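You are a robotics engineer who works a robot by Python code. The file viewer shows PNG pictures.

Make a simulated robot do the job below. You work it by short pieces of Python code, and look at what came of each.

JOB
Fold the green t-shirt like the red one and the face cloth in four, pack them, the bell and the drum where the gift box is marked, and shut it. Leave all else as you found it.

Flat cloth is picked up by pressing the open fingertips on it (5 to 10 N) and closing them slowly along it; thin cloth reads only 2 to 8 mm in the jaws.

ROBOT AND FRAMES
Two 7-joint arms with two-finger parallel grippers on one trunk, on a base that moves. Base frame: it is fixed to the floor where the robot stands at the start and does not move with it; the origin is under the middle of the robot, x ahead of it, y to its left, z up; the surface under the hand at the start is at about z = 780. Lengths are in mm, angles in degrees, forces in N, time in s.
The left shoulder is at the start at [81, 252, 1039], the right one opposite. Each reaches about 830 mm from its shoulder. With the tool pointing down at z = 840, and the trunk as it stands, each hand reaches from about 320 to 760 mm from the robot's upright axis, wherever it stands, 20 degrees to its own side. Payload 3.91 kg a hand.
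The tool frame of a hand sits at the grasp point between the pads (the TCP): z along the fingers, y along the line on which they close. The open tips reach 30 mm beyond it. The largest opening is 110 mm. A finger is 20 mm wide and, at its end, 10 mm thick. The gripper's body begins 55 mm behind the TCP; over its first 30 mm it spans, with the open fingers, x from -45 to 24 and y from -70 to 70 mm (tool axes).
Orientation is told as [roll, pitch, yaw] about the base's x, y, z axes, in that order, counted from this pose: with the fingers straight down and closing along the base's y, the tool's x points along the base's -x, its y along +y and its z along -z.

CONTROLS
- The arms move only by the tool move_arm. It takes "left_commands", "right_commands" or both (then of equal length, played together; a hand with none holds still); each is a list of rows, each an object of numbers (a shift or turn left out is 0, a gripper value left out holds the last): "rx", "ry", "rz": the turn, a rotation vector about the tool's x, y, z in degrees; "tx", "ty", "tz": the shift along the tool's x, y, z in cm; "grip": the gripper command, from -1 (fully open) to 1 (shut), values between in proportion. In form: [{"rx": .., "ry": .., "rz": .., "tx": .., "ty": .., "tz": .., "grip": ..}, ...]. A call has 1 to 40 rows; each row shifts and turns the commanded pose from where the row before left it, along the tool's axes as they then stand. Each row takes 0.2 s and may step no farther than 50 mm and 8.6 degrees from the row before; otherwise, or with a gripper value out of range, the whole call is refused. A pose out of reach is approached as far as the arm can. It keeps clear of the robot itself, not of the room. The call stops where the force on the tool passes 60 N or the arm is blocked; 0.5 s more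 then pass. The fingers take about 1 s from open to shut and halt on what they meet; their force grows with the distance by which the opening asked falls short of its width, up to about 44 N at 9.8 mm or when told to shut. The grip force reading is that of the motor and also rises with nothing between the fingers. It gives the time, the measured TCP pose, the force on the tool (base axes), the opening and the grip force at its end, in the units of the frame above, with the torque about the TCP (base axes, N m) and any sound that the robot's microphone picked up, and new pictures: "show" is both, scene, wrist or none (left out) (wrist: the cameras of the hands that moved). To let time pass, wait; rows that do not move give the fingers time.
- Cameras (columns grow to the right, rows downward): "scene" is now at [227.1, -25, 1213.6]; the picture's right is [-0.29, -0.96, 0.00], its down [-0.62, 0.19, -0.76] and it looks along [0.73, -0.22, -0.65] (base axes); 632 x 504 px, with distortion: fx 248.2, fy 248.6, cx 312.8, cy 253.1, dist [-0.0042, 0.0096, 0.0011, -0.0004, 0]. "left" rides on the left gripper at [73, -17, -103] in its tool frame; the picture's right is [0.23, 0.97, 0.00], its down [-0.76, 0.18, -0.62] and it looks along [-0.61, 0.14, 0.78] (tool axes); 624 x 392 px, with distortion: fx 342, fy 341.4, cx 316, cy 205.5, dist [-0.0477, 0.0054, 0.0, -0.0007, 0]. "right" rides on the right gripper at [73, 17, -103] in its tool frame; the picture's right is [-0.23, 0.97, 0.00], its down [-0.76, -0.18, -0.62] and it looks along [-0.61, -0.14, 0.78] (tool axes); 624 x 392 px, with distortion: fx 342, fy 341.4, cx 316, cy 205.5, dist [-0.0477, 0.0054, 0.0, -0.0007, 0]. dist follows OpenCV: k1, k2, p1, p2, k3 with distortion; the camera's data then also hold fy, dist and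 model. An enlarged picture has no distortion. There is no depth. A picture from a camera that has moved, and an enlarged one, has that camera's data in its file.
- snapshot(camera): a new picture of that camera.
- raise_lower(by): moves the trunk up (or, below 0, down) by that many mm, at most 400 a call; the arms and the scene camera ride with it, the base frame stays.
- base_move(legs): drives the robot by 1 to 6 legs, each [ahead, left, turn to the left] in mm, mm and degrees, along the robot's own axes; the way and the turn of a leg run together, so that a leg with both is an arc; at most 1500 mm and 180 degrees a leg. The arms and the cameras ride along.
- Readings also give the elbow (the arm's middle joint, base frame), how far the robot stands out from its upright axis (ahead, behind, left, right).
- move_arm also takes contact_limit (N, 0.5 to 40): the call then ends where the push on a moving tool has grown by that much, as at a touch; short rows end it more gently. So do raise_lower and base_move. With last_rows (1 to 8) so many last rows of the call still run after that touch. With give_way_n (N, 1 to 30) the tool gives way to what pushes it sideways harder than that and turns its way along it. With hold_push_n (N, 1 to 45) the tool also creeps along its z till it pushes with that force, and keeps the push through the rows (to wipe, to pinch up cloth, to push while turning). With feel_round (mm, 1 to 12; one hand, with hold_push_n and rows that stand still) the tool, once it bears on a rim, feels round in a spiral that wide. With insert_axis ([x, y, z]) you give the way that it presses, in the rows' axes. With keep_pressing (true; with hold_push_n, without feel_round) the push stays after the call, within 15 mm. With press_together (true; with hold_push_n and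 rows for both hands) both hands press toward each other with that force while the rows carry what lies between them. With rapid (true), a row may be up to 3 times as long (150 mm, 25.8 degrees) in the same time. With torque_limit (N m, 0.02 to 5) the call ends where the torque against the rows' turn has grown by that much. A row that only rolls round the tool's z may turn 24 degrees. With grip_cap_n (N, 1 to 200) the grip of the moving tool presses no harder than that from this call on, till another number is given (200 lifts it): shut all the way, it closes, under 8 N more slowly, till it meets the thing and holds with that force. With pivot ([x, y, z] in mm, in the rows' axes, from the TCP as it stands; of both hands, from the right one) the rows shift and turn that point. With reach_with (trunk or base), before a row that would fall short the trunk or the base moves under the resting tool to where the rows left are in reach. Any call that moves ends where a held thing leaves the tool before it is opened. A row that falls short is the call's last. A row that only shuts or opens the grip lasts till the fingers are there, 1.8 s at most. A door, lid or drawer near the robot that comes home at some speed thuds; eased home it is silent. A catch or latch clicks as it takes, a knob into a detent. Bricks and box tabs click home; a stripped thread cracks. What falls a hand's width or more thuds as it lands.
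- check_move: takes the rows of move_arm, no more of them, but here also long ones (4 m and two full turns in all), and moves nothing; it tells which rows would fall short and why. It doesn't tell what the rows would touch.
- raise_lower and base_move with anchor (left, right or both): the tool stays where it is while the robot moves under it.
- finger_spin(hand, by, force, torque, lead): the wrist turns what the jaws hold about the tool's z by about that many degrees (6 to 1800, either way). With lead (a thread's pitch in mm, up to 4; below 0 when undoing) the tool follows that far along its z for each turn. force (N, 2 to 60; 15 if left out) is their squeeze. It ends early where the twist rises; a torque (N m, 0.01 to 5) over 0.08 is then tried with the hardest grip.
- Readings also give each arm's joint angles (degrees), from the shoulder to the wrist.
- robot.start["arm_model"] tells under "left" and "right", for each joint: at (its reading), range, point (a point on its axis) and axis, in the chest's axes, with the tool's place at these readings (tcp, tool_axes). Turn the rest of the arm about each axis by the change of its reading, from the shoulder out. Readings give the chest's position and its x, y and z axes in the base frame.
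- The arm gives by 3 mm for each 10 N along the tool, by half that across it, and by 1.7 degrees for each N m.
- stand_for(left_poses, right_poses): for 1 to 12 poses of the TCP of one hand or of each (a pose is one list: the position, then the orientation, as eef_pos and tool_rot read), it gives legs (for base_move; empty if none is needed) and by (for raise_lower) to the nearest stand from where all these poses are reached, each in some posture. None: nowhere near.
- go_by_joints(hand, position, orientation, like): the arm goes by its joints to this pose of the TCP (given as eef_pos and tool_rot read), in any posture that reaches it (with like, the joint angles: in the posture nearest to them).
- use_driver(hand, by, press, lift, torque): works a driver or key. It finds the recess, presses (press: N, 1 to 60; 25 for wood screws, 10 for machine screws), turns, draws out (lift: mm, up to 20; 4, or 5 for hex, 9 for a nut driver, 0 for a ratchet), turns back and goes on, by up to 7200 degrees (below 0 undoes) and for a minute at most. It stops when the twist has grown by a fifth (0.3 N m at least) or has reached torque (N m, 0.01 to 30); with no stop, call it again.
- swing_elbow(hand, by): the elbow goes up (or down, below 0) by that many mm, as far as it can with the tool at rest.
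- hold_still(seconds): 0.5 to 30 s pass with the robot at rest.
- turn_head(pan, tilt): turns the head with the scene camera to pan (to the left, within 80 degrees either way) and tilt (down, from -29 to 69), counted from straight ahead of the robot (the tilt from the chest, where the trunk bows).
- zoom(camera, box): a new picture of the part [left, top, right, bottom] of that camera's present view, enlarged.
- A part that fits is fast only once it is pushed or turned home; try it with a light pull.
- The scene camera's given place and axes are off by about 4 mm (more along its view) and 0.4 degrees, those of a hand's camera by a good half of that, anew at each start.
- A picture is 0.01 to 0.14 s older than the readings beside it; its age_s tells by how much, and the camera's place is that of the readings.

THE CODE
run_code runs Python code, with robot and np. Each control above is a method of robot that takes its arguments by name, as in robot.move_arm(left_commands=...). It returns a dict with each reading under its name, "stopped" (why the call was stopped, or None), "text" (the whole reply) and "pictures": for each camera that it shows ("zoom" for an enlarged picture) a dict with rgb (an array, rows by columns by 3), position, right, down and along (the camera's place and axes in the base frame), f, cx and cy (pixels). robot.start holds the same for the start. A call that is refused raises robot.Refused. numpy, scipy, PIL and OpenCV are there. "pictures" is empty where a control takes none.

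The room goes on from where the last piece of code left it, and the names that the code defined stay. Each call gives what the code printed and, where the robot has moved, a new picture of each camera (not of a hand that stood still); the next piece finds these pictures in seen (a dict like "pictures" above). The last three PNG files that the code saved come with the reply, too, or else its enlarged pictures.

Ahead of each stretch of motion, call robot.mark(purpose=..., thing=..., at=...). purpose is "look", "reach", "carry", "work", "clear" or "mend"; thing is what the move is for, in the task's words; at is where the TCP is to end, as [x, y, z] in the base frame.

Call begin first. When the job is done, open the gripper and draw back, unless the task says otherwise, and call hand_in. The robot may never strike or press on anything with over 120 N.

Request:
begin()

```text
The code runs in /workdir/runs/start0.
t: 0.0
left_eef_pos: [418.0, 108.8, 1016.2]
left_tool_rot: [0.1, 0.0, 0.0]
left_contact_force: [0.7, -0.2, 0.2]
left_torque: [-0.02, -0.01, 0.01]
left_width: 110.0
left_grip_force: 0.1
left_joint angles: [126.7, 27.6, -62.6, 113.0, -75.1, 115.2, -90.5]
left_elbow: [384.8, 384.9, 1068.5]
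right_eef_pos: [332.0, -528.4, 1006.2]
right_tool_rot: [-0.1, 0.0, 0.0]
right_contact_force: [0.4, -0.8, 0.5]
right_torque: [0.0, -0.03, 0.0]
right_width: 110.0
right_grip_force: 0.1
right_joint angles: [66.3, 118.4, -24.3, 112.5, 116.2, -91.1, 9.0]
right_elbow: [23.2, -551.1, 1175.6]
trunk travel left (down, up): [-300.0, 214.0]
robot x, y, heading: [-2.6, -0.0, 0.3]
stands out: [476.0, 316.0, 455.0, 620.0]
chest position: [64.0, 0.2, 1050.2]
chest axes: [[0.8328, 0.0, -0.5536], [0.0, 1.0, 0.0], [0.5536, 0.0, 0.8328]]
head pan, tilt: [-17.0, 40.5]
at 0 s; pictures: scene, right, left
```

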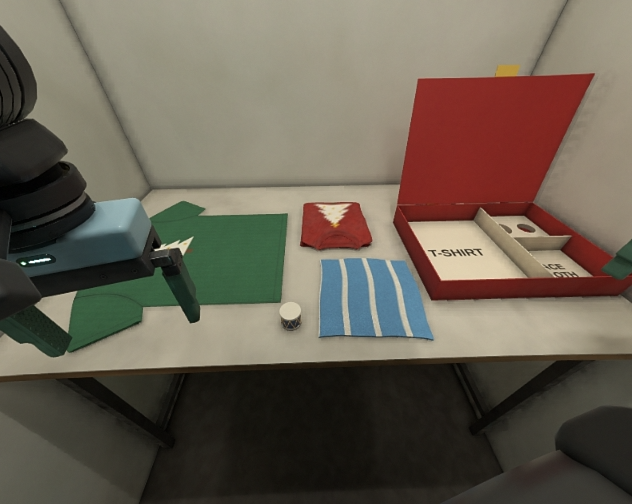

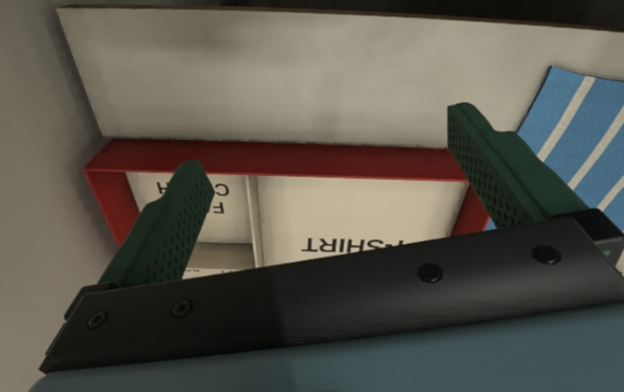

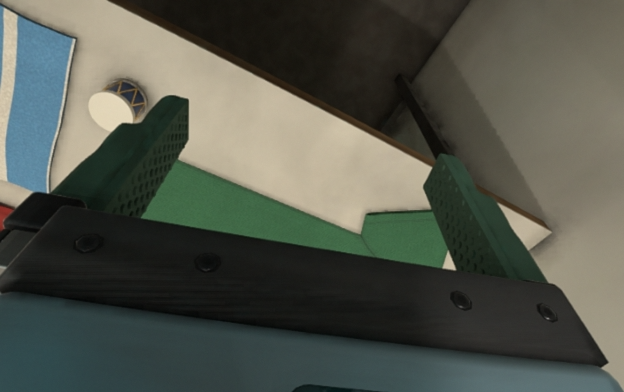

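```python
import numpy as np, json
from PIL import Image
s=robot.start
for k,v in s.items():
    if k=='pictures':
        for c,p in v.items():
            print(c,{kk:(vv if kk!='rgb' else vv.shape) for kk,vv in p.items()})
    elif k!='text': print(k,v)
z=robot.zoom(camera='scene',box=[380,50,632,310])
print(z['text'])
print({kk:(vv if kk!='rgb' else vv.shape) for kk,vv in z['pictures']['zoom'].items()})
z=robot.zoom(camera='scene',box=[270,180,450,350])
z=robot.zoom(camera='scene',box=[50,170,310,370])
```

```text
stopped None
t 0.0
left_eef_pos [418.0, 108.8, 1016.2]
left_tool_rot [0.1, 0.0, 0.0]
left_contact_force [0.7, -0.2, 0.2]
left_torque [-0.02, -0.01, 0.01]
left_width 110.0
left_grip_force 0.1
left_joint angles [126.7, 27.6, -62.6, 113.0, -75.1, 115.2, -90.5]
left_elbow [384.8, 384.9, 1068.5]
right_eef_pos [332.0, -528.4, 1006.2]
right_tool_rot [-0.1, 0.0, 0.0]
right_contact_force [0.4, -0.8, 0.5]
right_torque [0.0, -0.03, 0.0]
right_width 110.0
right_grip_force 0.1
right_joint angles [66.3, 118.4, -24.3, 112.5, 116.2, -91.1, 9.0]
right_elbow [23.2, -551.1, 1175.6]
trunk travel left (down, up) [-300.0, 214.0]
robot x, y, heading [-2.6, -0.0, 0.3]
stands out [476.0, 316.0, 455.0, 620.0]
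chest position [64.0, 0.2, 1050.2]
chest axes [[0.8328, 0.0, -0.5536], [0.0, 1.0, 0.0], [0.5536, 0.0, 0.8328]]
head pan, tilt [-17.0, 40.5]
scene {'position': array([ 227.1,  -25. , 1213.6]), 'right': array([-0.2921, -0.9564,  0.    ]), 'down': array([-0.6212,  0.1897, -0.7604]), 'along': array([ 0.7272, -0.2221, -0.6495]), 'f': 248.2, 'cx': 312.8, 'cy': 253.1, 'fy': 248.6, 'dist': array([-0.0042,  0.0096,  0.0011, -0.0004,  0.    ]), 'model': 'radial', 'age_s': 0.017, 'rgb': (504, 632, 3)}
right {'position': array([ 258.9, -512. , 1111.1]), 'right': array([2.282e-01, 9.736e-01, 1.000e-04]), 'down': array([ 0.7623, -0.1787,  0.6221]), 'along': array([ 0.6057, -0.1418, -0.7829]), 'f': 342.0, 'cx': 316.0, 'cy': 205.5, 'fy': 341.4, 'dist': array([-0.0477,  0.0054,  0.    , -0.0007,  0.    ]), 'model': 'radial', 'age_s': 0.023, 'rgb': (392, 624, 3)}
left {'position': array([ 344.6,   90.8, 1119.7]), 'right': array([-0.2264,  0.9741, -0.0017]), 'down': array([0.7617, 0.1781, 0.6231]), 'along': array([ 0.6071,  0.1398, -0.7822]), 'f': 342.0, 'cx': 316.0, 'cy': 205.5, 'fy': 341.4, 'dist': array([-0.0477,  0.0054,  0.    , -0.0007,  0.    ]), 'model': 'radial', 'age_s': 0.041, 'rgb': (392, 624, 3)}
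arm_model {'left': {'at': [126.75, 27.57, -62.57, 112.98, -75.08, 115.16, -90.54], 'range': [[-66.0, 170.0], [-23.0, 147.0], [-147.0, 147.0], [2.0, 144.0], [-164.0, 164.0], [-115.0, 115.0], [-172.0, 172.0]], 'point': [[20.0, 182.0, 0.0], [20.0, 252.0, 0.0], [90.9, 298.2, 53.0], [258.0, 382.4, 195.0], [255.8, 297.0, 252.1], [208.2, 108.0, 327.1], [238.6, 108.0, 281.3]], 'axis': [[0.0, -1.0, 0.0], [-0.5983, 0.0, 0.8013], [-0.7103, -0.4629, -0.5304], [0.7019, -0.4084, -0.5836], [0.2281, 0.905, -0.359], [0.8328, 0.0097, 0.5535], [-0.5535, 0.0001, 0.8328]], 'slides': [False, False, False, False, False, False, False], 'tcp': [313.3, 108.0, 168.9], 'tool_axes': [[-0.8328, -0.0003, -0.5535], [-0.0002, 1.0, -0.0002], [0.5535, -0.0001, -0.8328]]}, 'right': {'at': [66.28, 118.35, -24.31, 112.52, 116.2, -91.11, 9.01], 'range': [[-66.0, 170.0], [-23.0, 147.0], [-147.0, 147.0], [2.0, 144.0], [-164.0, 164.0], [-115.0, 115.0], [-172.0, 172.0]], 'point': [[20.0, -182.0, 0.0], [20.0, -252.0, 0.0], [-23.4, -339.9, 19.1], [-103.8, -550.7, 84.2], [-28.0, -562.0, 152.8], [141.5, -529.3, 270.4], [172.0, -529.3, 224.6]], 'axis': [[0.0, -1.0, 0.0], [-0.4022, 0.0, -0.9155], [-0.4348, -0.88, 0.191], [-0.5687, 0.4328, 0.6995], [0.8115, 0.1564, 0.563], [0.1307, -0.9877, 0.0861], [0.5537, 0.0007, -0.8327]], 'slides': [False, False, False, False, False, False, False], 'tcp': [246.7, -529.2, 112.2], 'tool_axes': [[-0.8327, 0.0001, -0.5537], [-0.0003, 1.0, 0.0006], [0.5537, 0.0007, -0.8327]]}}
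1.94 times; it has an f, cx and cy of its own
{'position': array([ 227.1,  -25. , 1213.6]), 'right': array([-0.2921, -0.9564,  0.    ]), 'down': array([-0.6212,  0.1897, -0.7604]), 'along': array([ 0.7272, -0.2221, -0.6495]), 'f': 482.0, 'cx': 17.2, 'cy': 394.0, 'age_s': 0.017, 'rgb': (504, 632, 3)}
at 0 s; pictures: 002_zoom.png, 003_zoom.png, 004_zoom.png
```

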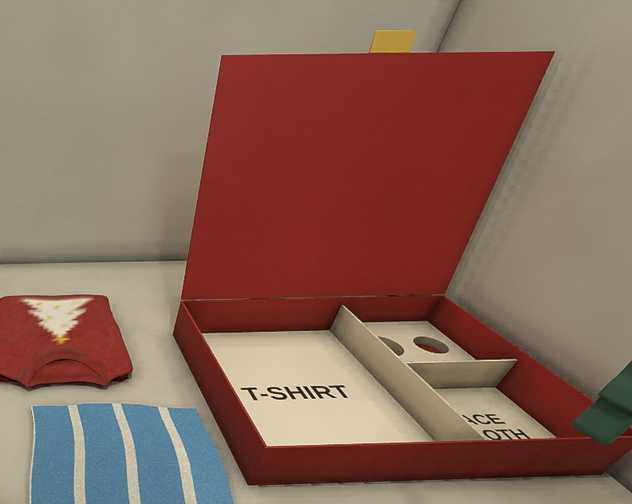

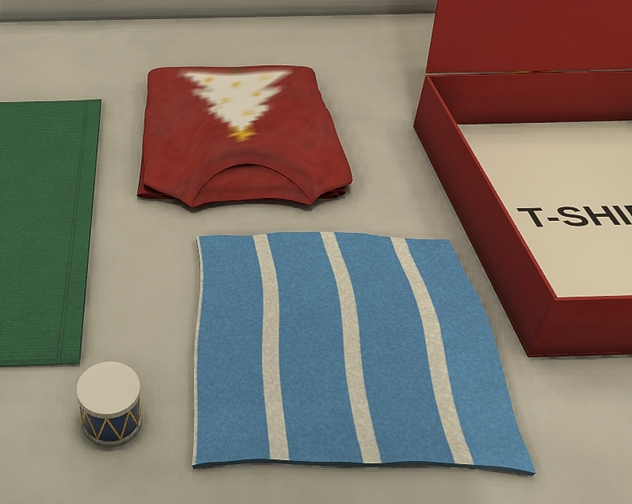

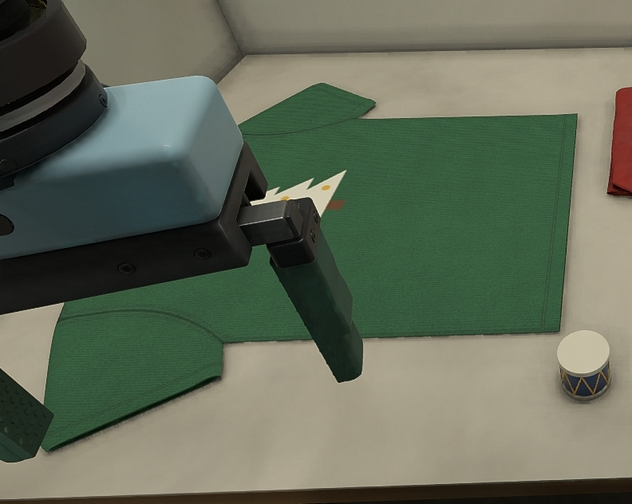

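```python
import cv2
from scipy.spatial.transform import Rotation as Rot
def proj(p,P):
    P=np.asarray(P,float); d=P-p['position']
    x=d@p['right']; y=d@p['down']; z=d@p['along']
    x=x/z; y=y/z
    if 'dist' in p and p['dist'] is not None:
        k1,k2,p1,p2,k3=p['dist']; r2=x*x+y*y
        rad=1+k1*r2+k2*r2**2+k3*r2**3
        x,y=x*rad+2*p1*x*y+p2*(r2+2*x*x), y*rad+p1*(r2+2*y*y)+2*p2*x*y
    u=p['f']*x+p['cx']; v=p.get('fy',p['f'])*y+p['cy']
    return np.stack([np.where(z>0,u,-1e4),np.where(z>0,v,-1e4)],-1)
def ray(p,u,v):
    K=np.array([[p['f'],0,p['cx']],[0,p.get('fy',p['f']),p['cy']],[0,0,1.]])
    D=np.array(p['dist'],float) if p.get('dist') is not None else np.zeros(5)
    x,y=cv2.undistortPoints(np.array([[[u,v]]],float),K,D)[0,0]
    d=p['along']+x*p['right']+y*p['down']
    return d/np.linalg.norm(d)
def onz(p,u,v,z=780):
    d=ray(p,u,v); return p['position']+d*(z-p['position'][2])/d[2]
def tri(obs):
    A=np.zeros((3,3)); b=np.zeros(3)
    for p,u,v in obs:
        d=ray(p,u,v); M=np.eye(3)-np.outer(d,d); A+=M; b+=M@p['position']
    X=np.linalg.solve(A,b)
    return X,[np.round(proj(p,X)-[u,v],1) for p,u,v in obs]
S0=s['pictures']['scene']; L0=s['pictures']['left']; R0=s['pictures']['right']
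for n,(u,v) in dict(fl=(0,378),fr=(630,357),bl=(152,189),br=(398,184)).items(): print(n,onz(S0,u,v).round(0))
z1=robot.zoom(camera='scene',box=[290,190,385,262])
z2=robot.zoom(camera='scene',box=[480,200,600,295])
z3=robot.zoom(camera='scene',box=[130,190,230,270])
```

```text
fl [560. 420. 780.]
fr [ 276. -632.  780.]
bl [1258.  308.  780.]
br [1019. -623.  780.]
at 0 s; pictures: 005_zoom.png, 006_zoom.png, 007_zoom.png
```

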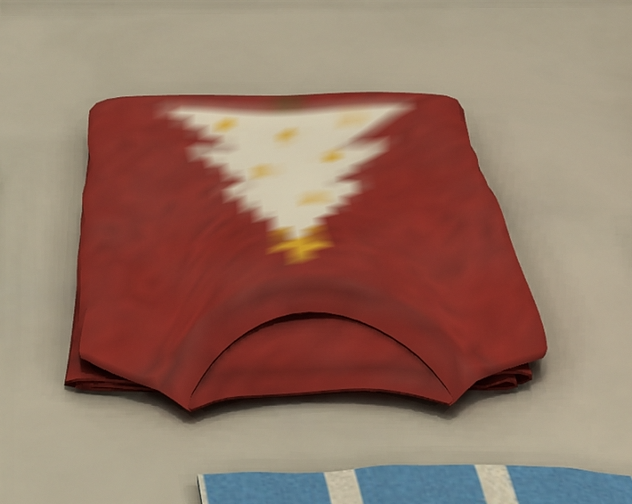

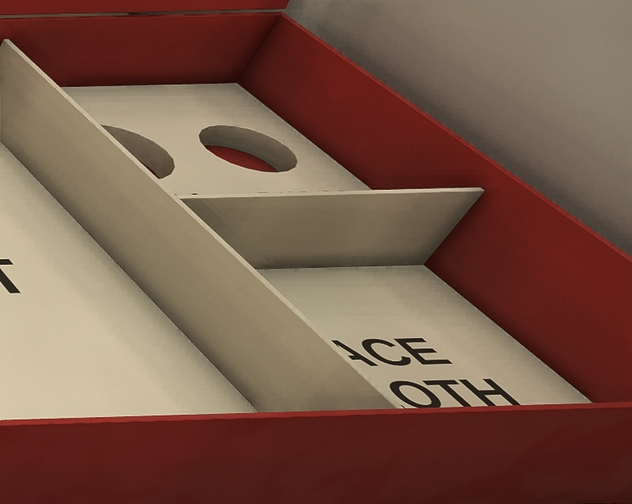

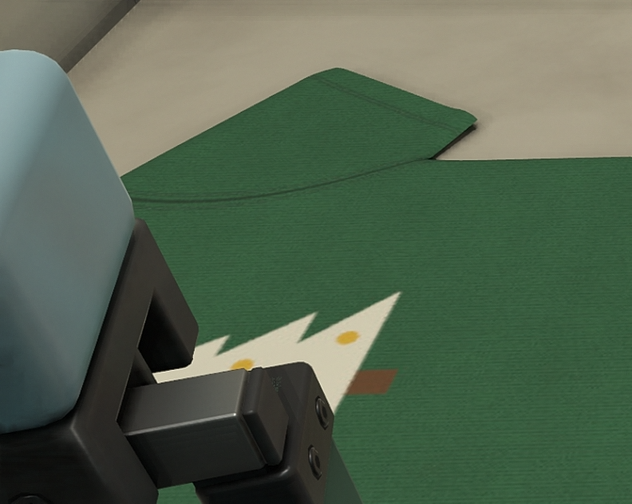

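```python
TH=np.radians(-15.1)
EU=np.array([np.cos(TH),np.sin(TH),0]); EV=np.array([-np.sin(TH),np.cos(TH),0]); EZ=np.array([0,0,1.])
def T2B(u,v,z): return u*EU+v*EV+z*EZ
def B2T(P): P=np.asarray(P,float); return np.array([P@EU,P@EV,P[2]])
def ortho(p,ur=(380,1200),vr=(-750,750),z=780,sc=1.0,name=None,grid=50):
    us=np.arange(ur[1],ur[0],-1/sc); vs=np.arange(vr[1],vr[0],-1/sc)
    V,U=np.meshgrid(vs,us)
    P=U[...,None]*EU+V[...,None]*EV+z*EZ
    uv=proj(p,P).astype(np.float32)
    im=cv2.remap(np.ascontiguousarray(p['rgb']),uv[...,0],uv[...,1],cv2.INTER_CUBIC)
    if grid:
        ov=im.copy()
        for u in range(int(np.ceil(ur[0]/grid)*grid),int(ur[1]),grid):
            r=int(round((ur[1]-u)*sc)); cv2.line(ov,(0,r),(im.shape[1],r),(255,255,0),1)
        for v in range(int(np.ceil(vr[0]/grid)*grid),int(vr[1]),grid):
            c=int(round((vr[1]-v)*sc)); cv2.line(ov,(c,0),(c,im.shape[0]),(255,255,0),1)
        im=cv2.addWeighted(im,0.75,ov,0.25,0)
        g=grid if grid*sc>=45 else grid*2
        for u in range(int(np.ceil(ur[0]/g)*g),int(ur[1]),g):
            r=int(round((ur[1]-u)*sc)); cv2.putText(im,str(u),(2,r+4),0,0.4,(0,255,255),1)
        for v in range(int(np.ceil(vr[0]/g)*g),int(vr[1]),g):
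            c=int(round((vr[1]-v)*sc)); cv2.putText(im,str(v),(c-14,12),0,0.4,(0,255,255),1)
    if name: Image.fromarray(im).save(name)
    return im
ortho(S0,name='o1.png');
ortho(L0,name='o2.png',ur=(350,800),vr=(-200,800));
ortho(R0,name='o3.png',ur=(350,800),vr=(-800,100));
```

```text
at 0 s; pictures: o1.png, o2.png, o3.png
```

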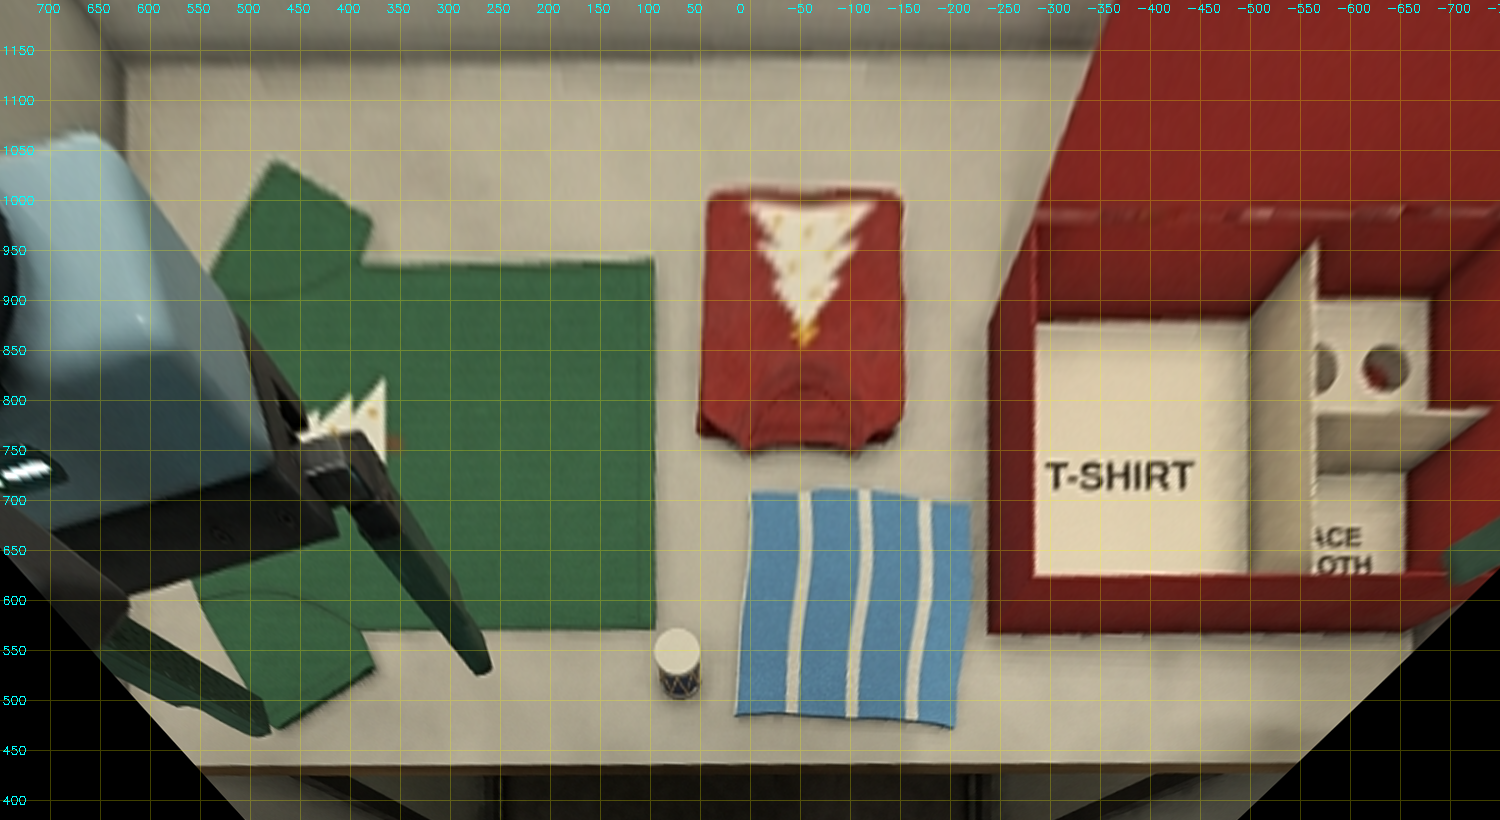

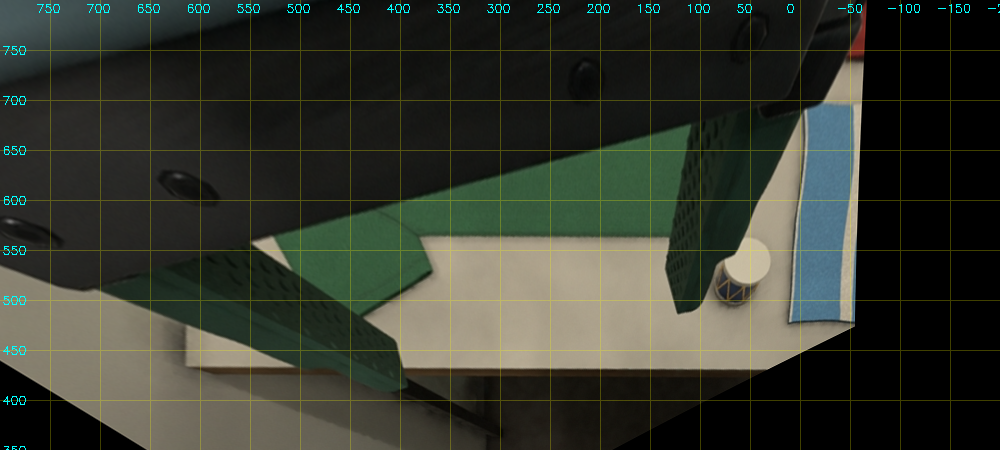

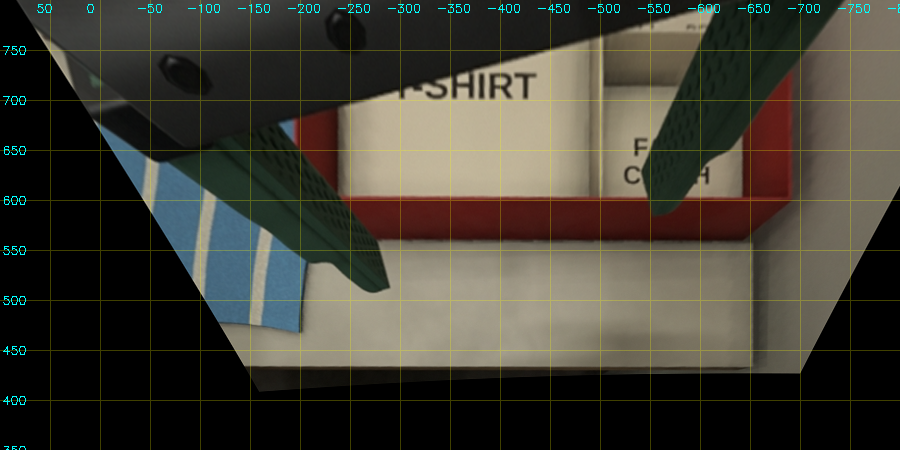

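```python
robot.mark(purpose="look",thing="green t-shirt and bell",at=[418,109,1016])
r=robot.turn_head(pan=35,tilt=42)
print(r['text'])
S1=r['pictures']['scene']
ortho(S1,name='o1.png');
```

```text
t: 1.6
left_eef_pos: [418.0, 108.8, 1016.2]
left_tool_rot: [0.1, 0.0, 0.0]
left_contact_force: [0.6, 0.2, -0.4]
left_torque: [0.01, 0.0, 0.01]
left_width: 110.0
left_grip_force: 0.1
left_joint angles: [126.8, 27.6, -62.6, 113.0, -75.1, 115.2, -90.5]
left_elbow: [384.8, 384.9, 1068.5]
right_eef_pos: [332.0, -528.4, 1006.3]
right_tool_rot: [-0.1, 0.0, 0.0]
right_contact_force: [-1.1, -1.4, 0.6]
right_torque: [-0.01, -0.06, 0.01]
right_width: 110.0
right_grip_force: 0.1
right_joint angles: [66.3, 118.4, -24.3, 112.5, 116.2, -91.1, 9.0]
right_elbow: [23.2, -551.1, 1175.6]
trunk travel left (down, up): [-300.0, 214.0]
robot x, y, heading: [-2.6, -0.0, 0.3]
stands out: [475.0, 316.0, 455.0, 620.0]
chest position: [64.0, 0.2, 1050.2]
chest axes: [[0.8328, 0.0, -0.5536], [0.0, 1.0, 0.0], [0.5536, 0.0, 0.8328]]
head pan, tilt: [35.0, 42.0]
at 2 s; pictures: scene, o1.png
```

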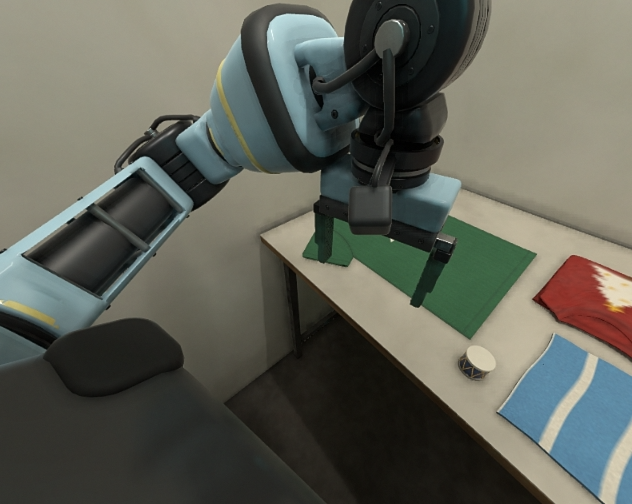

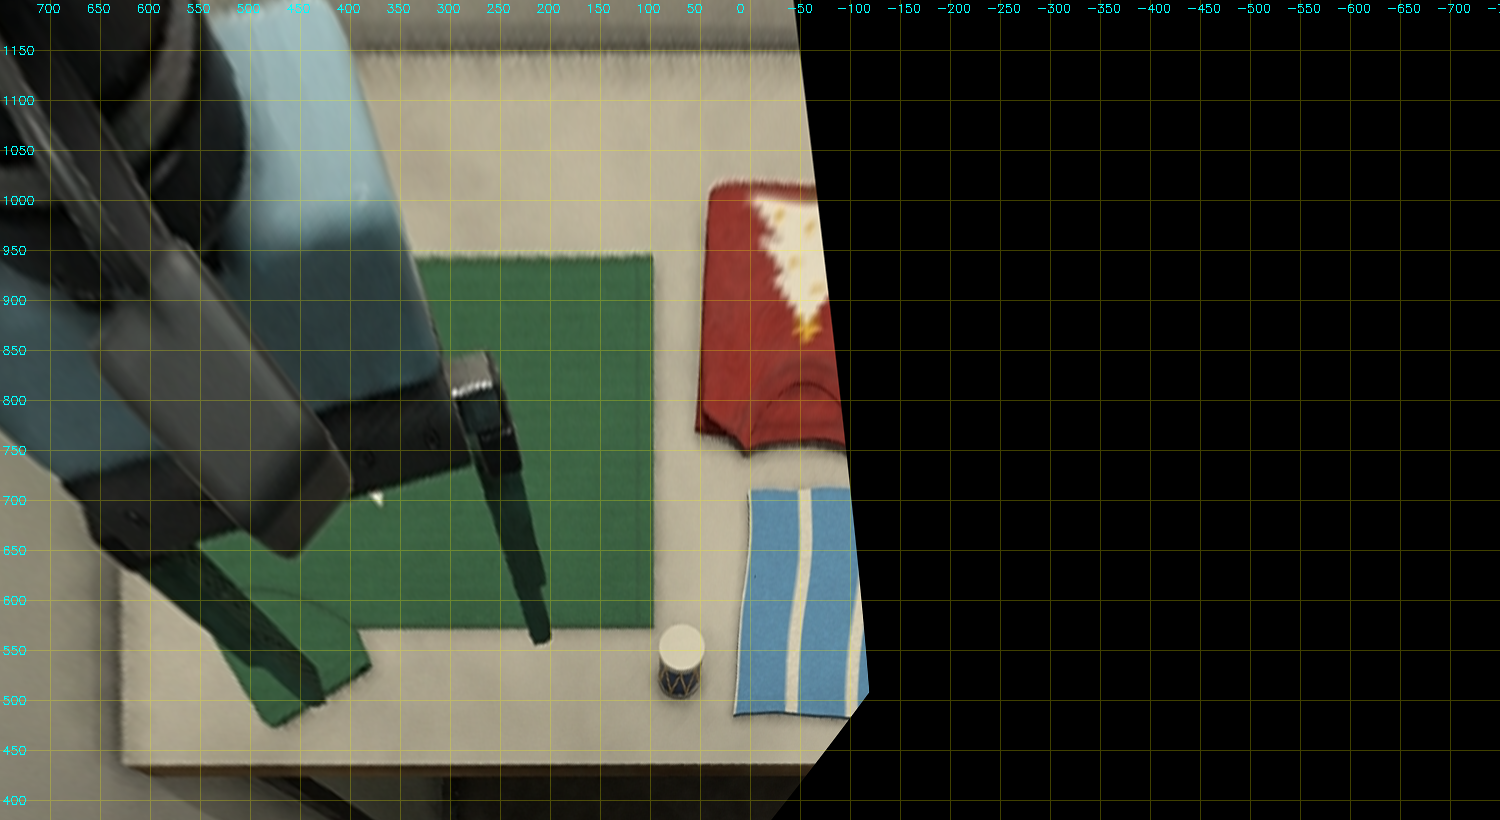

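```python
print('left wall',B2T(onz(S1,226,402,0)).round(0),B2T(onz(S1,280,361,0)).round(0))
print('left front leg foot',B2T(onz(S1,299,357,0)).round(0))
print('S0 left floor',B2T(onz(S0,140,500,0)).round(0),B2T(onz(S0,160,445,0)).round(0), 'leg',B2T(onz(S0,170,445,0)).round(0))
print('S0 right floor',B2T(onz(S0,505,470,0)).round(0),B2T(onz(S0,483,432,0)).round(0),'leg',B2T(onz(S0,475,432,0)).round(0))
for n in ['left_eef_pos','right_eef_pos','left_elbow','right_elbow']: print(n,B2T(r[n]).round(0))
# stereo on table-level points
print(tri([(S0,280,302),(S1,471,338)]))
print(tri([(S0,319,336),(S1,497,413),(L0,75,38)]))
z1=robot.zoom(camera='right',box=[60,120,330,290])
z2=robot.zoom(camera='scene',box=[250,180,400,300])
```

```text
left wall [142. 632.   0.] [425. 630.   0.]
left front leg foot [509. 586.   0.]
S0 left floor [356. 628.   0.] [505. 628.   0.] leg [503. 589.  -0.]
S0 right floor [ 390. -683.    0.] [ 504. -669.    0.] leg [ 505. -636.    0.]
left_eef_pos [ 375.  214. 1016.]
right_eef_pos [ 458. -424. 1006.]
left_elbow [ 271.  472. 1068.]
right_elbow [ 166. -526. 1176.]
(array([573.7053681 , -55.87375265, 786.79082104]), [array([-0.4, -0.9]), array([-0.2,  1.2])])
(array([ 462.54752158, -107.40851338,  793.73379115]), [array([-0.8,  1.8]), array([0.9, 1. ]), array([-1.7,  3.4])])
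at 2 s; pictures: 010_zoom.png, 011_zoom.png
```

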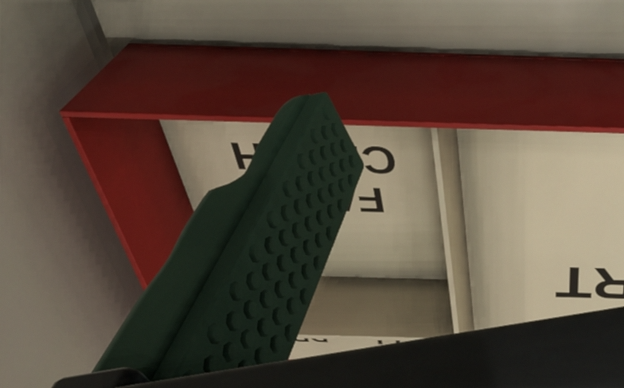

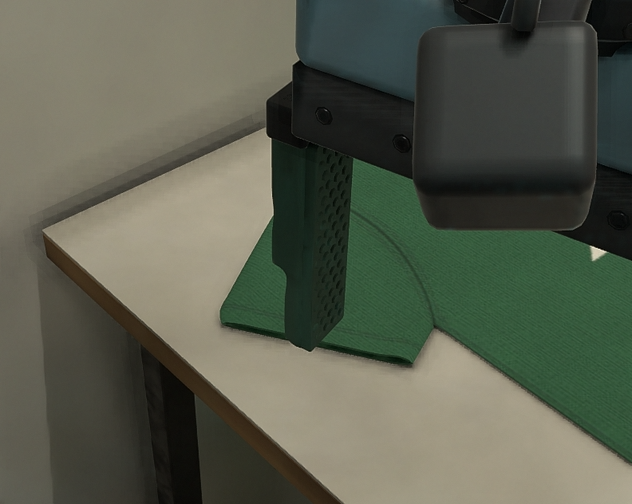

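```python
robot.mark(purpose="look",thing="room between robot and table",at=[418,109,1016])
r=robot.turn_head(pan=0,tilt=62)
S2=r['pictures']['scene']
print({k:v for k,v in S2.items() if k!='rgb'})
print(r['stands out'])
```

```text
{'position': array([ 210.1,   -0. , 1185.1]), 'right': array([-6.e-04, -1.e+00,  0.e+00]), 'down': array([-8.827e-01,  5.000e-04, -4.700e-01]), 'along': array([ 4.700e-01, -3.000e-04, -8.827e-01]), 'f': 248.2, 'cx': 312.8, 'cy': 253.1, 'fy': 248.6, 'dist': array([-0.0042,  0.0096,  0.0011, -0.0004,  0.    ]), 'model': 'radial', 'age_s': 0.02}
[476.0, 316.0, 455.0, 620.0]
at 3 s; pictures: scene
```

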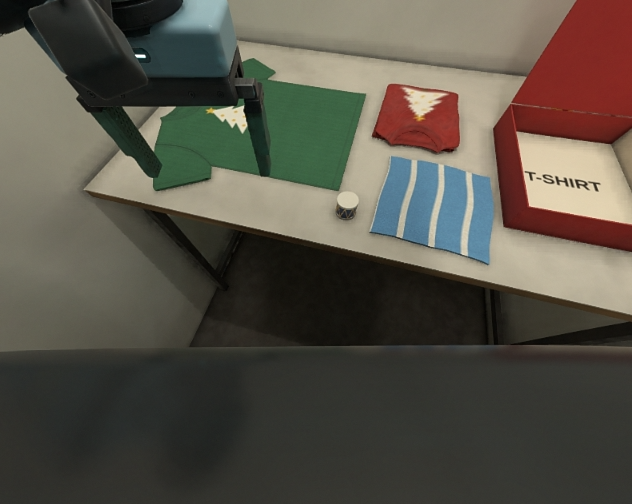

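```python
AM=s['arm_model']
R0T=np.diag([-1.,1,-1])
def rpy2R(o): return Rot.from_euler('xyz',o,degrees=True).as_matrix()@R0T
def R2rpy(R): return Rot.from_matrix(R@R0T.T).as_euler('xyz',degrees=True)
def fk(h,q):
    m=AM[h]; R=np.eye(3); t=np.zeros(3); pts=[]; axs=[]
    for i in range(7):
        p=np.array(m['point'][i]); a=np.array(m['axis'][i]); a=a/np.linalg.norm(a)
        pts.append(R@p+t); axs.append(R@a)
        Ri=Rot.from_rotvec(a*np.radians(q[i]-m['at'][i])).as_matrix()
        t=R@(p-Ri@p)+t; R=R@Ri
    return R@np.array(m['tcp'])+t, R@np.array(m['tool_axes']).T, np.array(pts), np.array(axs)
CP=np.array(s['chest position']); CA=np.array(s['chest axes']).T
for h in ['left','right']:
    p,R,pts,axs=fk(h,s[h+'_joint angles'])
    print(h,(CP+CA@p).round(1),R2rpy(CA@R).round(1),(CP+pts@CA.T).round(0).tolist())
    p,R,pts,axs=fk(h,[0,0,0,0,0,0,0]); print(p.round(0),R.round(2),pts.round(0).tolist(),axs.round(2).tolist())
print(CP,CA)
def Rt(yaw=0,tu=0,tv=0):
    # yaw in table frame; then tilt: tu>0 fingers point away (+u), tv>0 fingers point left (+v)
    R=Rot.from_rotvec(EZ*(np.radians(yaw)+TH)).as_matrix()@R0T
    w=-EV*np.radians(tu)+EU*np.radians(tv)
    return Rot.from_rotvec(w).as_matrix()@R
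def pose6(P,R): return [float(x) for x in list(P)+list(R2rpy(R))]
Lp=[pose6(T2B(850,540,810),Rt(90,0,15)),pose6(T2B(950,530,1200),Rt(90,50,15)),pose6(T2B(570,530,820),Rt(90,35,10)),pose6(T2B(925,450,810),Rt(90))]
Rp=[pose6(T2B(850,112,810),Rt(90,0,0)),pose6(T2B(950,100,1200),Rt(90,50,0)),pose6(T2B(570,100,820),Rt(90,35,0))]
print(robot.stand_for(left_poses=Lp,right_poses=Rp))
```

```text
left [ 418.5  108.5 1017. ] [0.1 0.  0.1] [[81.0, 182.0, 1039.0], [81.0, 252.0, 1039.0], [169.0, 298.0, 1044.0], [387.0, 383.0, 1069.0], [417.0, 297.0, 1118.0], [419.0, 108.0, 1207.0], [419.0, 108.0, 1152.0]]
[  20.  252. -830.] [[-1. -0.  0.]
 [-0.  1. -0.]
 [-0.  0. -1.]] [[20.0, 182.0, 0.0], [20.0, 252.0, 0.0], [20.0, 252.0, -100.0], [50.0, 252.0, -333.0], [20.0, 252.0, -431.0], [20.0, 252.0, -640.0], [20.0, 252.0, -695.0]] [[0.0, -1.0, 0.0], [1.0, 0.0, -0.0], [0.0, -0.0, 1.0], [0.0, -1.0, -0.0], [-0.0, -0.0, 1.0], [0.0, -1.0, 0.0], [-0.0, 0.0, 1.0]]
right [ 331.5 -529.2 1007.5] [-0.  -0.1 -0. ] [[81.0, -182.0, 1039.0], [81.0, -252.0, 1039.0], [55.0, -340.0, 1079.0], [24.0, -550.0, 1178.0], [125.0, -562.0, 1193.0], [331.0, -529.0, 1197.0], [331.0, -529.0, 1142.0]]
[  20. -252. -830.] [[-1.  0. -0.]
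 [ 0.  1.  0.]
 [ 0. -0. -1.]] [[20.0, -182.0, 0.0], [20.0, -252.0, 0.0], [20.0, -252.0, -100.0], [50.0, -252.0, -333.0], [20.0, -252.0, -431.0], [20.0, -252.0, -640.0], [20.0, -252.0, -695.0]] [[0.0, -1.0, 0.0], [-1.0, 0.0, -0.0], [0.0, -0.0, -1.0], [-0.0, -1.0, 0.0], [-0.0, -0.0, -1.0], [-0.0, -1.0, 0.0], [-0.0, 0.0, -1.0]]
[6.4000e+01 2.0000e-01 1.0502e+03] [[ 0.8328  0.      0.5536]
 [ 0.      1.      0.    ]
 [-0.5536  0.      0.8328]]
{'stopped': None, 'text': 'legs: [[300.0, 0.0, 0.0], [0.0, 0.0, -15.0]]\nby: 100.0', 'legs': [[300.0, 0.0, 0.0], [0.0, 0.0, -15.0]], 'by': 100.0, 'pictures': {}}
at 3 s; pictures: scene
```

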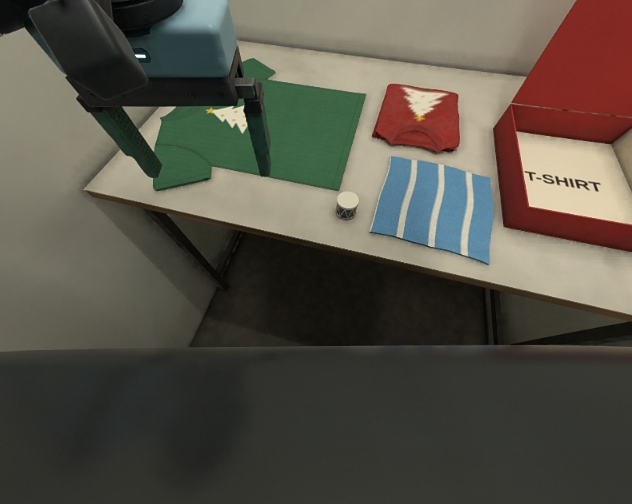

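```python
z1=robot.zoom(camera='scene',box=[130,50,290,195])
Z=z1['pictures']['zoom']
ortho(Z,ur=(430,1100),vr=(200,680),sc=1.4,z=785,name='o1.png');
Image.fromarray(Z['rgb']).save('z.png')
for u in [900,950,1000,1050,1100,1150,1250]:
    a=robot.stand_for(left_poses=[pose6(T2B(u,400,810),Rt(0))],right_poses=[pose6(T2B(u,-100,810),Rt(0))])
    print(u,a['text'].replace('\n',' '))
```

```text
900 legs: [[300.0, -75.0, 0.0], [0.0, 0.0, -15.0]] by: -100.0
950 legs: [[375.0, 0.0, 0.0], [0.0, 0.0, -15.0]] by: 0.0
1000 legs: [[450.0, -75.0, 0.0], [0.0, 0.0, -15.0]] by: 100.0
1050 legs: [[450.0, -75.0, 0.0], [0.0, 0.0, -15.0]] by: 100.0
1100 legs: [[450.0, -75.0, 0.0], [0.0, 0.0, -15.0]] by: 100.0
1150 legs: None by: None
1250 legs: None by: None
at 3 s; pictures: scene, o1.png, z.png
```

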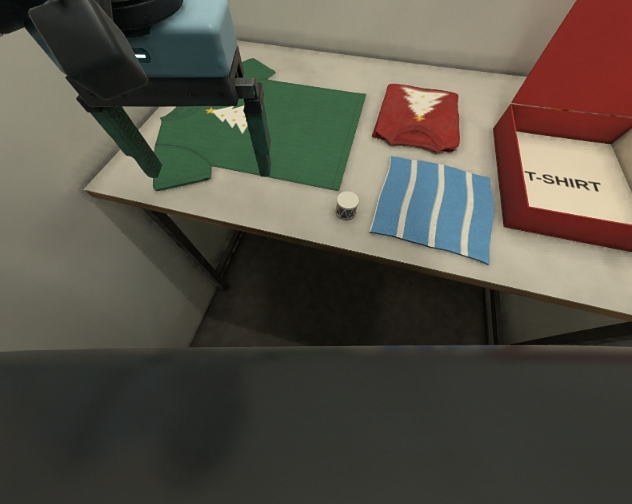

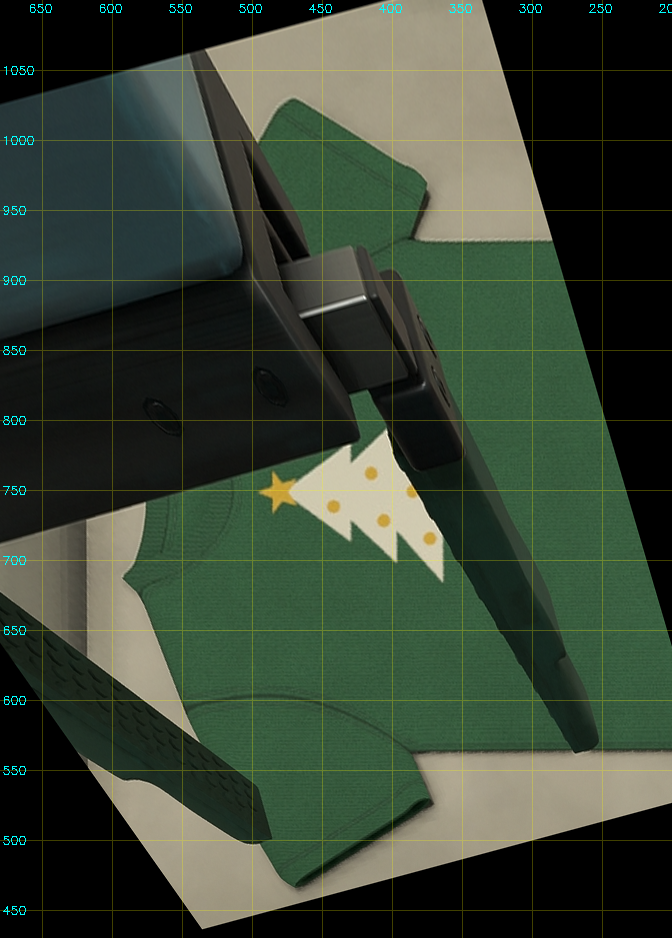

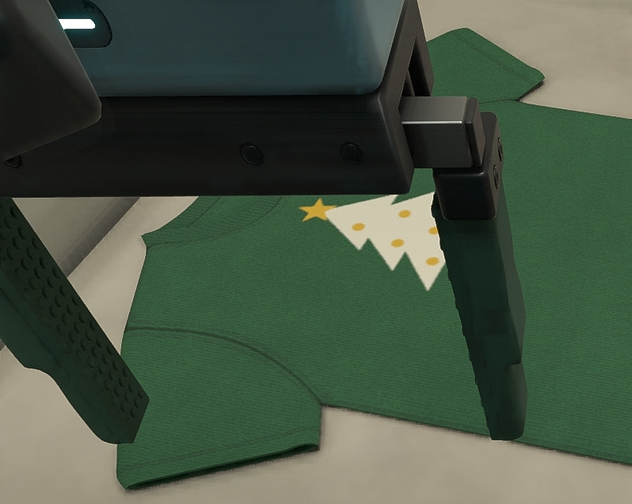

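```python
RNG=np.array(AM['left']['range'])
def ik_all(h,P,R,CP,CA,n=72):
    sg=1 if h=='left' else -1
    Pc=CA.T@(P-CP); Rc=CA.T@R
    S=np.array([20,252*sg,0.]); W=Pc-190*Rc[:,2]
    a=np.array([30,0,-333.]); b=np.array([-30,0,-307.])
    d=np.linalg.norm(W-S); la=np.linalg.norm(a); lb=np.linalg.norm(b)
    c=(d*d-la*la-lb*lb)/(2*la*lb)
    if abs(c)>1: return []
    q4=np.arccos(c)+np.arctan2(30,333)+np.arctan2(30,307)
    if np.degrees(q4)>144: return []
    R4=Rot.from_rotvec([0,-q4,0]).as_matrix(); w=a+R4@b
    e1=w/d; e2=(W-S)/d; ax=np.cross(e1,e2); Ra=Rot.from_rotvec(ax/np.linalg.norm(ax)*np.arccos(np.clip(e1@e2,-1,1))).as_matrix()
    ph=np.linspace(0,2*np.pi,n,endpoint=False)
    R3=Rot.from_rotvec(ph[:,None]*e2).as_matrix()@Ra
    eu=Rot.from_matrix(R3).as_euler('YXZ',degrees=True)
    Rw=np.transpose(R3@R4,(0,2,1))@Rc@R0T.T
    ew=Rot.from_matrix(Rw).as_euler('ZYZ',degrees=True)
    wr=lambda x:(x+180)%360-180
    out=[]
    for k in range(n):
        for (A,B,C) in [eu[k],(eu[k][0]+180,180-eu[k][1],eu[k][2]+180)]:
            for (D,E,F) in [ew[k],(ew[k][0]+180,-ew[k][1],ew[k][2]+180)]:
                q=np.array([wr(-A),wr(sg*B),wr(sg*C),np.degrees(q4),wr(sg*D),wr(-E),wr(sg*F)])
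                mg=np.minimum(q-RNG[:,0],RNG[:,1]-q).min()
                if mg>=0: out.append((q,CP+CA@(S+R3[k]@a),mg))
    return out
def chest_at(u,v,hd,CP0,CA0):
    Rz=Rot.from_rotvec(EZ*(np.radians(hd)+TH)).as_matrix()
    return T2B(u,v,0)+Rz@CP0, Rz@CA0
import warnings; warnings.filterwarnings('ignore')
o=ik_all('left',np.array(s['left_eef_pos']),rpy2R(s['left_tool_rot']),CP,CA,360)
print(min(o,key=lambda x:np.abs(x[0]-s['left_joint angles']).sum()))
o=ik_all('right',np.array(s['right_eef_pos']),rpy2R(s['right_tool_rot']),CP,CA,360)
print(min(o,key=lambda x:np.abs(x[0]-s['right_joint angles']).sum()))
def rep(h,p,ori,cp,ca,mm=5):
    o=[x for x in ik_all(h,T2B(*p),Rt(*ori),cp,ca) if x[2]>mm]
    if not o: print('  ',h,p,ori,'none'); return
    for br in (1,-1):
        oo=[x for x in o if np.sign(x[0][5])==br]
        if not oo: continue
        sg=1 if h=='left' else -1
        lo=min(oo,key=lambda x:x[1][2]); hi=max(oo,key=lambda x:x[1][2]); be=max(oo,key=lambda x:x[2])
        print('  ',h,p,ori,'br',br,'low',B2T(lo[1]).round(0),'high',B2T(hi[1]).round(0),'best',B2T(be[1]).round(0),be[0].round(0))
for (u,v,hd,dz) in [(260,170,0,0),(260,170,0,100)]:
    cp,ca=chest_at(u,v,hd,CP+[0,0,dz],CA); print(u,v,hd,dz)
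    for p,ori in [((845,545,810),(90,0,15)),((950,530,1200),(90,50,15)),((750,530,1000),(90,45,15)),((570,530,820),(90,35,10)),((925,450,810),(90,0,0)),((600,450,820),(90,40,0))]: rep('left',p,ori,cp,ca)
    for p,ori in [((845,112,810),(90,0,0)),((950,100,1200),(90,50,0)),((570,100,820),(90,35,0)),((860,110,810),(90,0,0))]: rep('right',p,ori,cp,ca)
```

```text
(array([127.07405685,  27.82930625, -63.134424  , 113.2053302 ,
       -74.9088279 , 114.72345158, -90.57875538]), array([ 386.26206648,  383.99056243, 1071.18886533]), np.float64(0.27654842348096054))
(array([ 66.11771406, 118.20942324, -24.14835775, 112.69510215,
       115.98810865, -91.05099218,   9.29915715]), array([  24.96927508, -551.0495702 , 1177.46933106]), np.float64(23.949007819904025))
260 170 0 0
   left (845, 545, 810) (90, 0, 15) br 1 low [612. 342. 862.] high [ 597.  616. 1132.] best [ 587.  646. 1073.] [ 134.   47. -114.   85.  -93.   83.  -52.]
   left (845, 545, 810) (90, 0, 15) br -1 low [612. 342. 862.] high [ 597.  616. 1132.] best [ 587.  646. 1073.] [ 134.   47. -114.   85.   87.  -83.  128.]
   left (950, 530, 1200) (90, 50, 15) br 1 low [ 675.  417. 1046.] high [ 539.  613. 1229.] best [ 590.  620. 1141.] [ 144.   41.  -72.   75. -122.   88.  -64.]
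   left (950, 530, 1200) (90, 50, 15) br -1 low [ 671.  475. 1040.] high [ 539.  613. 1229.] best [ 590.  620. 1141.] [144.  41. -72.  75.  58. -88. 116.]
   left (750, 530, 1000) (90, 45, 15) br 1 low [489. 711. 961.] high [ 401.  638. 1287.] best [481. 721. 983.] [  92.   66.  -34.  136. -128.  104.  -43.]
   left (750, 530, 1000) (90, 45, 15) br -1 low [489. 711. 961.] high [ 405.  672. 1252.] best [481. 721. 983.] [  92.   66.  -34.  136.   52. -104.  137.]
   left (570, 530, 820) (90, 35, 10) none
   left (925, 450, 810) (90, 0, 0) br 1 low [645. 348. 921.] high [ 658.  347. 1115.] best [ 644.  562. 1059.] [ 129.   30. -111.   59.  -76.   78.  -63.]
   left (925, 450, 810) (90, 0, 0) br -1 low [645. 348. 921.] high [ 658.  347. 1115.] best [ 644.  562. 1059.] [ 129.   30. -111.   59.  104.  -78.  117.]
   left (600, 450, 820) (90, 40, 0) none
   right (845, 112, 810) (90, 0, 0) br 1 low [ 651. -114.  919.] high [ 652.  -69. 1159.] best [ 667. -117. 1104.] [ 137.   11. -120.   76.  -69.   68.  148.]
   right (845, 112, 810) (90, 0, 0) br -1 low [ 651. -114.  919.] high [ 652.  -69. 1159.] best [ 670. -134. 1063.] [ 129.   14. -106.   76.   99.  -77.  -30.]
   right (950, 100, 1200) (90, 50, 0) br 1 low [ 670.  -57. 1094.] high [ 601. -119. 1245.] best [ 646. -117. 1170.] [ 145.   11.  -72.   65. -120.   88.  140.]
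   right (950, 100, 1200) (90, 50, 0) br -1 low [ 657.   24. 1062.] high [ 601. -119. 1245.] best [ 646. -117. 1170.] [145.  11. -72.  65.  60. -88. -40.]
   right (570, 100, 820) (90, 35, 0) none
   right (860, 110, 810) (90, 0, 0) br 1 low [650. -99. 914.] high [ 655.  -65. 1151.] best [ 668. -110. 1099.] [ 137.    9. -120.   71.  -68.   69.  144.]
   right (860, 110, 810) (90, 0, 0) br -1 low [650. -99. 914.] high [ 655.  -65. 1151.] best [ 671. -127. 1060.] [ 129.   13. -106.   71.  100.  -78.  -33.]
260 170 0 100
   left (845, 545, 810) (90, 0, 15) br 1 low [565. 416. 891.] high [ 662.  344. 1190.] best [ 593.  638. 1101.] [ 117.   45. -105.   80. -104.   79.  -51.]
   left (845, 545, 810) (90, 0, 15) br -1 low [565. 416. 891.] high [ 662.  344. 1190.] best [ 593.  638. 1101.] [ 117.   45. -105.   80.   76.  -79.  129.]
   left (950, 530, 1200) (90, 50, 15) br 1 low [ 664.  403. 1056.] high [ 529.  621. 1331.] best [ 578.  652. 1190.] [ 134.   48.  -74.   88. -127.   83.  -55.]
   left (950, 530, 1200) (90, 50, 15) br -1 low [ 658.  471. 1046.] high [ 529.  621. 1331.] best [ 578.  652. 1190.] [134.  48. -74.  88.  53. -83. 125.]
   left (750, 530, 1000) (90, 45, 15) br 1 low [460. 629. 905.] high [ 477.  633. 1361.] best [456. 648. 921.] [  55.   43.   -6.  138. -156.  107.  -63.]
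   left (750, 530, 1000) (90, 45, 15) br -1 low [460. 629. 905.] high [ 477.  633. 1361.] best [460. 629. 905.] [  54.   39.   -4.  138.   21. -109.  112.]
   left (570, 530, 820) (90, 35, 10) none
   left (925, 450, 810) (90, 0, 0) br 1 low [624. 393. 964.] high [ 662.  513. 1148.] best [ 647.  547. 1091.] [ 116.   27. -104.   52.  -85.   72.  -65.]
   left (925, 450, 810) (90, 0, 0) br -1 low [620. 432. 956.] high [ 662.  513. 1148.] best [ 647.  547. 1091.] [ 116.   27. -104.   52.   95.  -72.  115.]
   left (600, 450, 820) (90, 40, 0) none
   right (845, 112, 810) (90, 0, 0) br 1 low [596. -53. 925.] high [ 672.  -67. 1182.] best [ 651. -127. 1023.] [ 102.   13.  -80.   70. -111.   88.  146.]
   right (845, 112, 810) (90, 0, 0) br -1 low [596. -53. 925.] high [ 672.  -67. 1182.] best [ 663. -129. 1063.] [111.  13. -94.  70.  80. -79. -31.]
   right (950, 100, 1200) (90, 50, 0) br 1 low [ 674.  -90. 1117.] high [ 606. -136. 1335.] best [ 665. -143. 1194.] [ 131.   15.  -69.   79. -131.   89.  147.]
   right (950, 100, 1200) (90, 50, 0) br -1 low [ 651.   20. 1067.] high [ 606. -136. 1335.] best [ 656. -152. 1223.] [137.  17. -78.  79.  56. -84. -29.]
   right (570, 100, 820) (90, 35, 0) none
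   right (860, 110, 810) (90, 0, 0) br 1 low [604. -49. 935.] high [ 673.  -62. 1174.] best [ 657. -119. 1039.] [ 106.   12.  -84.   66. -107.   84.  144.]
   right (860, 110, 810) (90, 0, 0) br -1 low [584.  -3. 923.] high [ 673.  -62. 1174.] best [ 664. -120. 1064.] [111.  12. -94.  66.  81. -79. -35.]
at 3 s; pictures: none, as the robot has not moved
```

```python
from scipy.spatial.transform import Slerp
from scipy.interpolate import PchipInterpolator
ST=dict(r)
def upd(res):
    for k,v in res.items():
        if k not in('pictures','text'): ST[k]=v
    return res
def cur(h): return np.array(ST[h+'_eef_pos'],float), rpy2R(ST[h+'_tool_rot'])
def chest(): return np.array(ST['chest position']),np.array(ST['chest axes']).T
def mkrows(P0,R0,poses):
    rows=[]; P,R=P0,R0
    for ps in poses:
        t=R.T@(ps[0]-P)/10; w=Rot.from_matrix(R.T@ps[1]).as_rotvec(degrees=True)
        row=dict(tx=float(t[0]),ty=float(t[1]),tz=float(t[2]),rx=float(w[0]),ry=float(w[1]),rz=float(w[2]))
        if len(ps)>2 and ps[2] is not None: row['grip']=float(ps[2])
        rows.append(row); P,R=ps[0],ps[1]
    return rows
def G(w): return float(np.clip(1-w/55.,-1,1))
P,R=cur('left')
a=robot.check_move(left_commands=mkrows(P,R,[(T2B(600,400,1000),Rt(60,0,10))]))
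print(a)
a=robot.check_move(left_commands=mkrows(P,R,[(T2B(850,545,810),Rt(90,0,20))]))
print(a)
```

```text
{'stopped': None, 'text': 'every row is in reach', 'every row is in reach': '', 'pictures': {}}
{'stopped': None, 'text': 'left hand would fall short: row 1 (row 1: the arm is stretched; short by 251.0 mm and 32.0 degrees; no clear posture reaches the last pose from here; it does with the base 300.0 mm ahead and 0.0 to the left; with reach_with the robot looks for a place from which the rows are in reach)', 'left hand would fall short': 'row 1 (row 1: the arm is stretched; short by 251.0 mm and 32.0 degrees; no clear posture reaches the last pose from here; it does with the base 300.0 mm ahead and 0.0 to the left; with reach_with the robot looks for a place from which the rows are in reach)', 'pictures': {}}
at 3 s; pictures: scene
```

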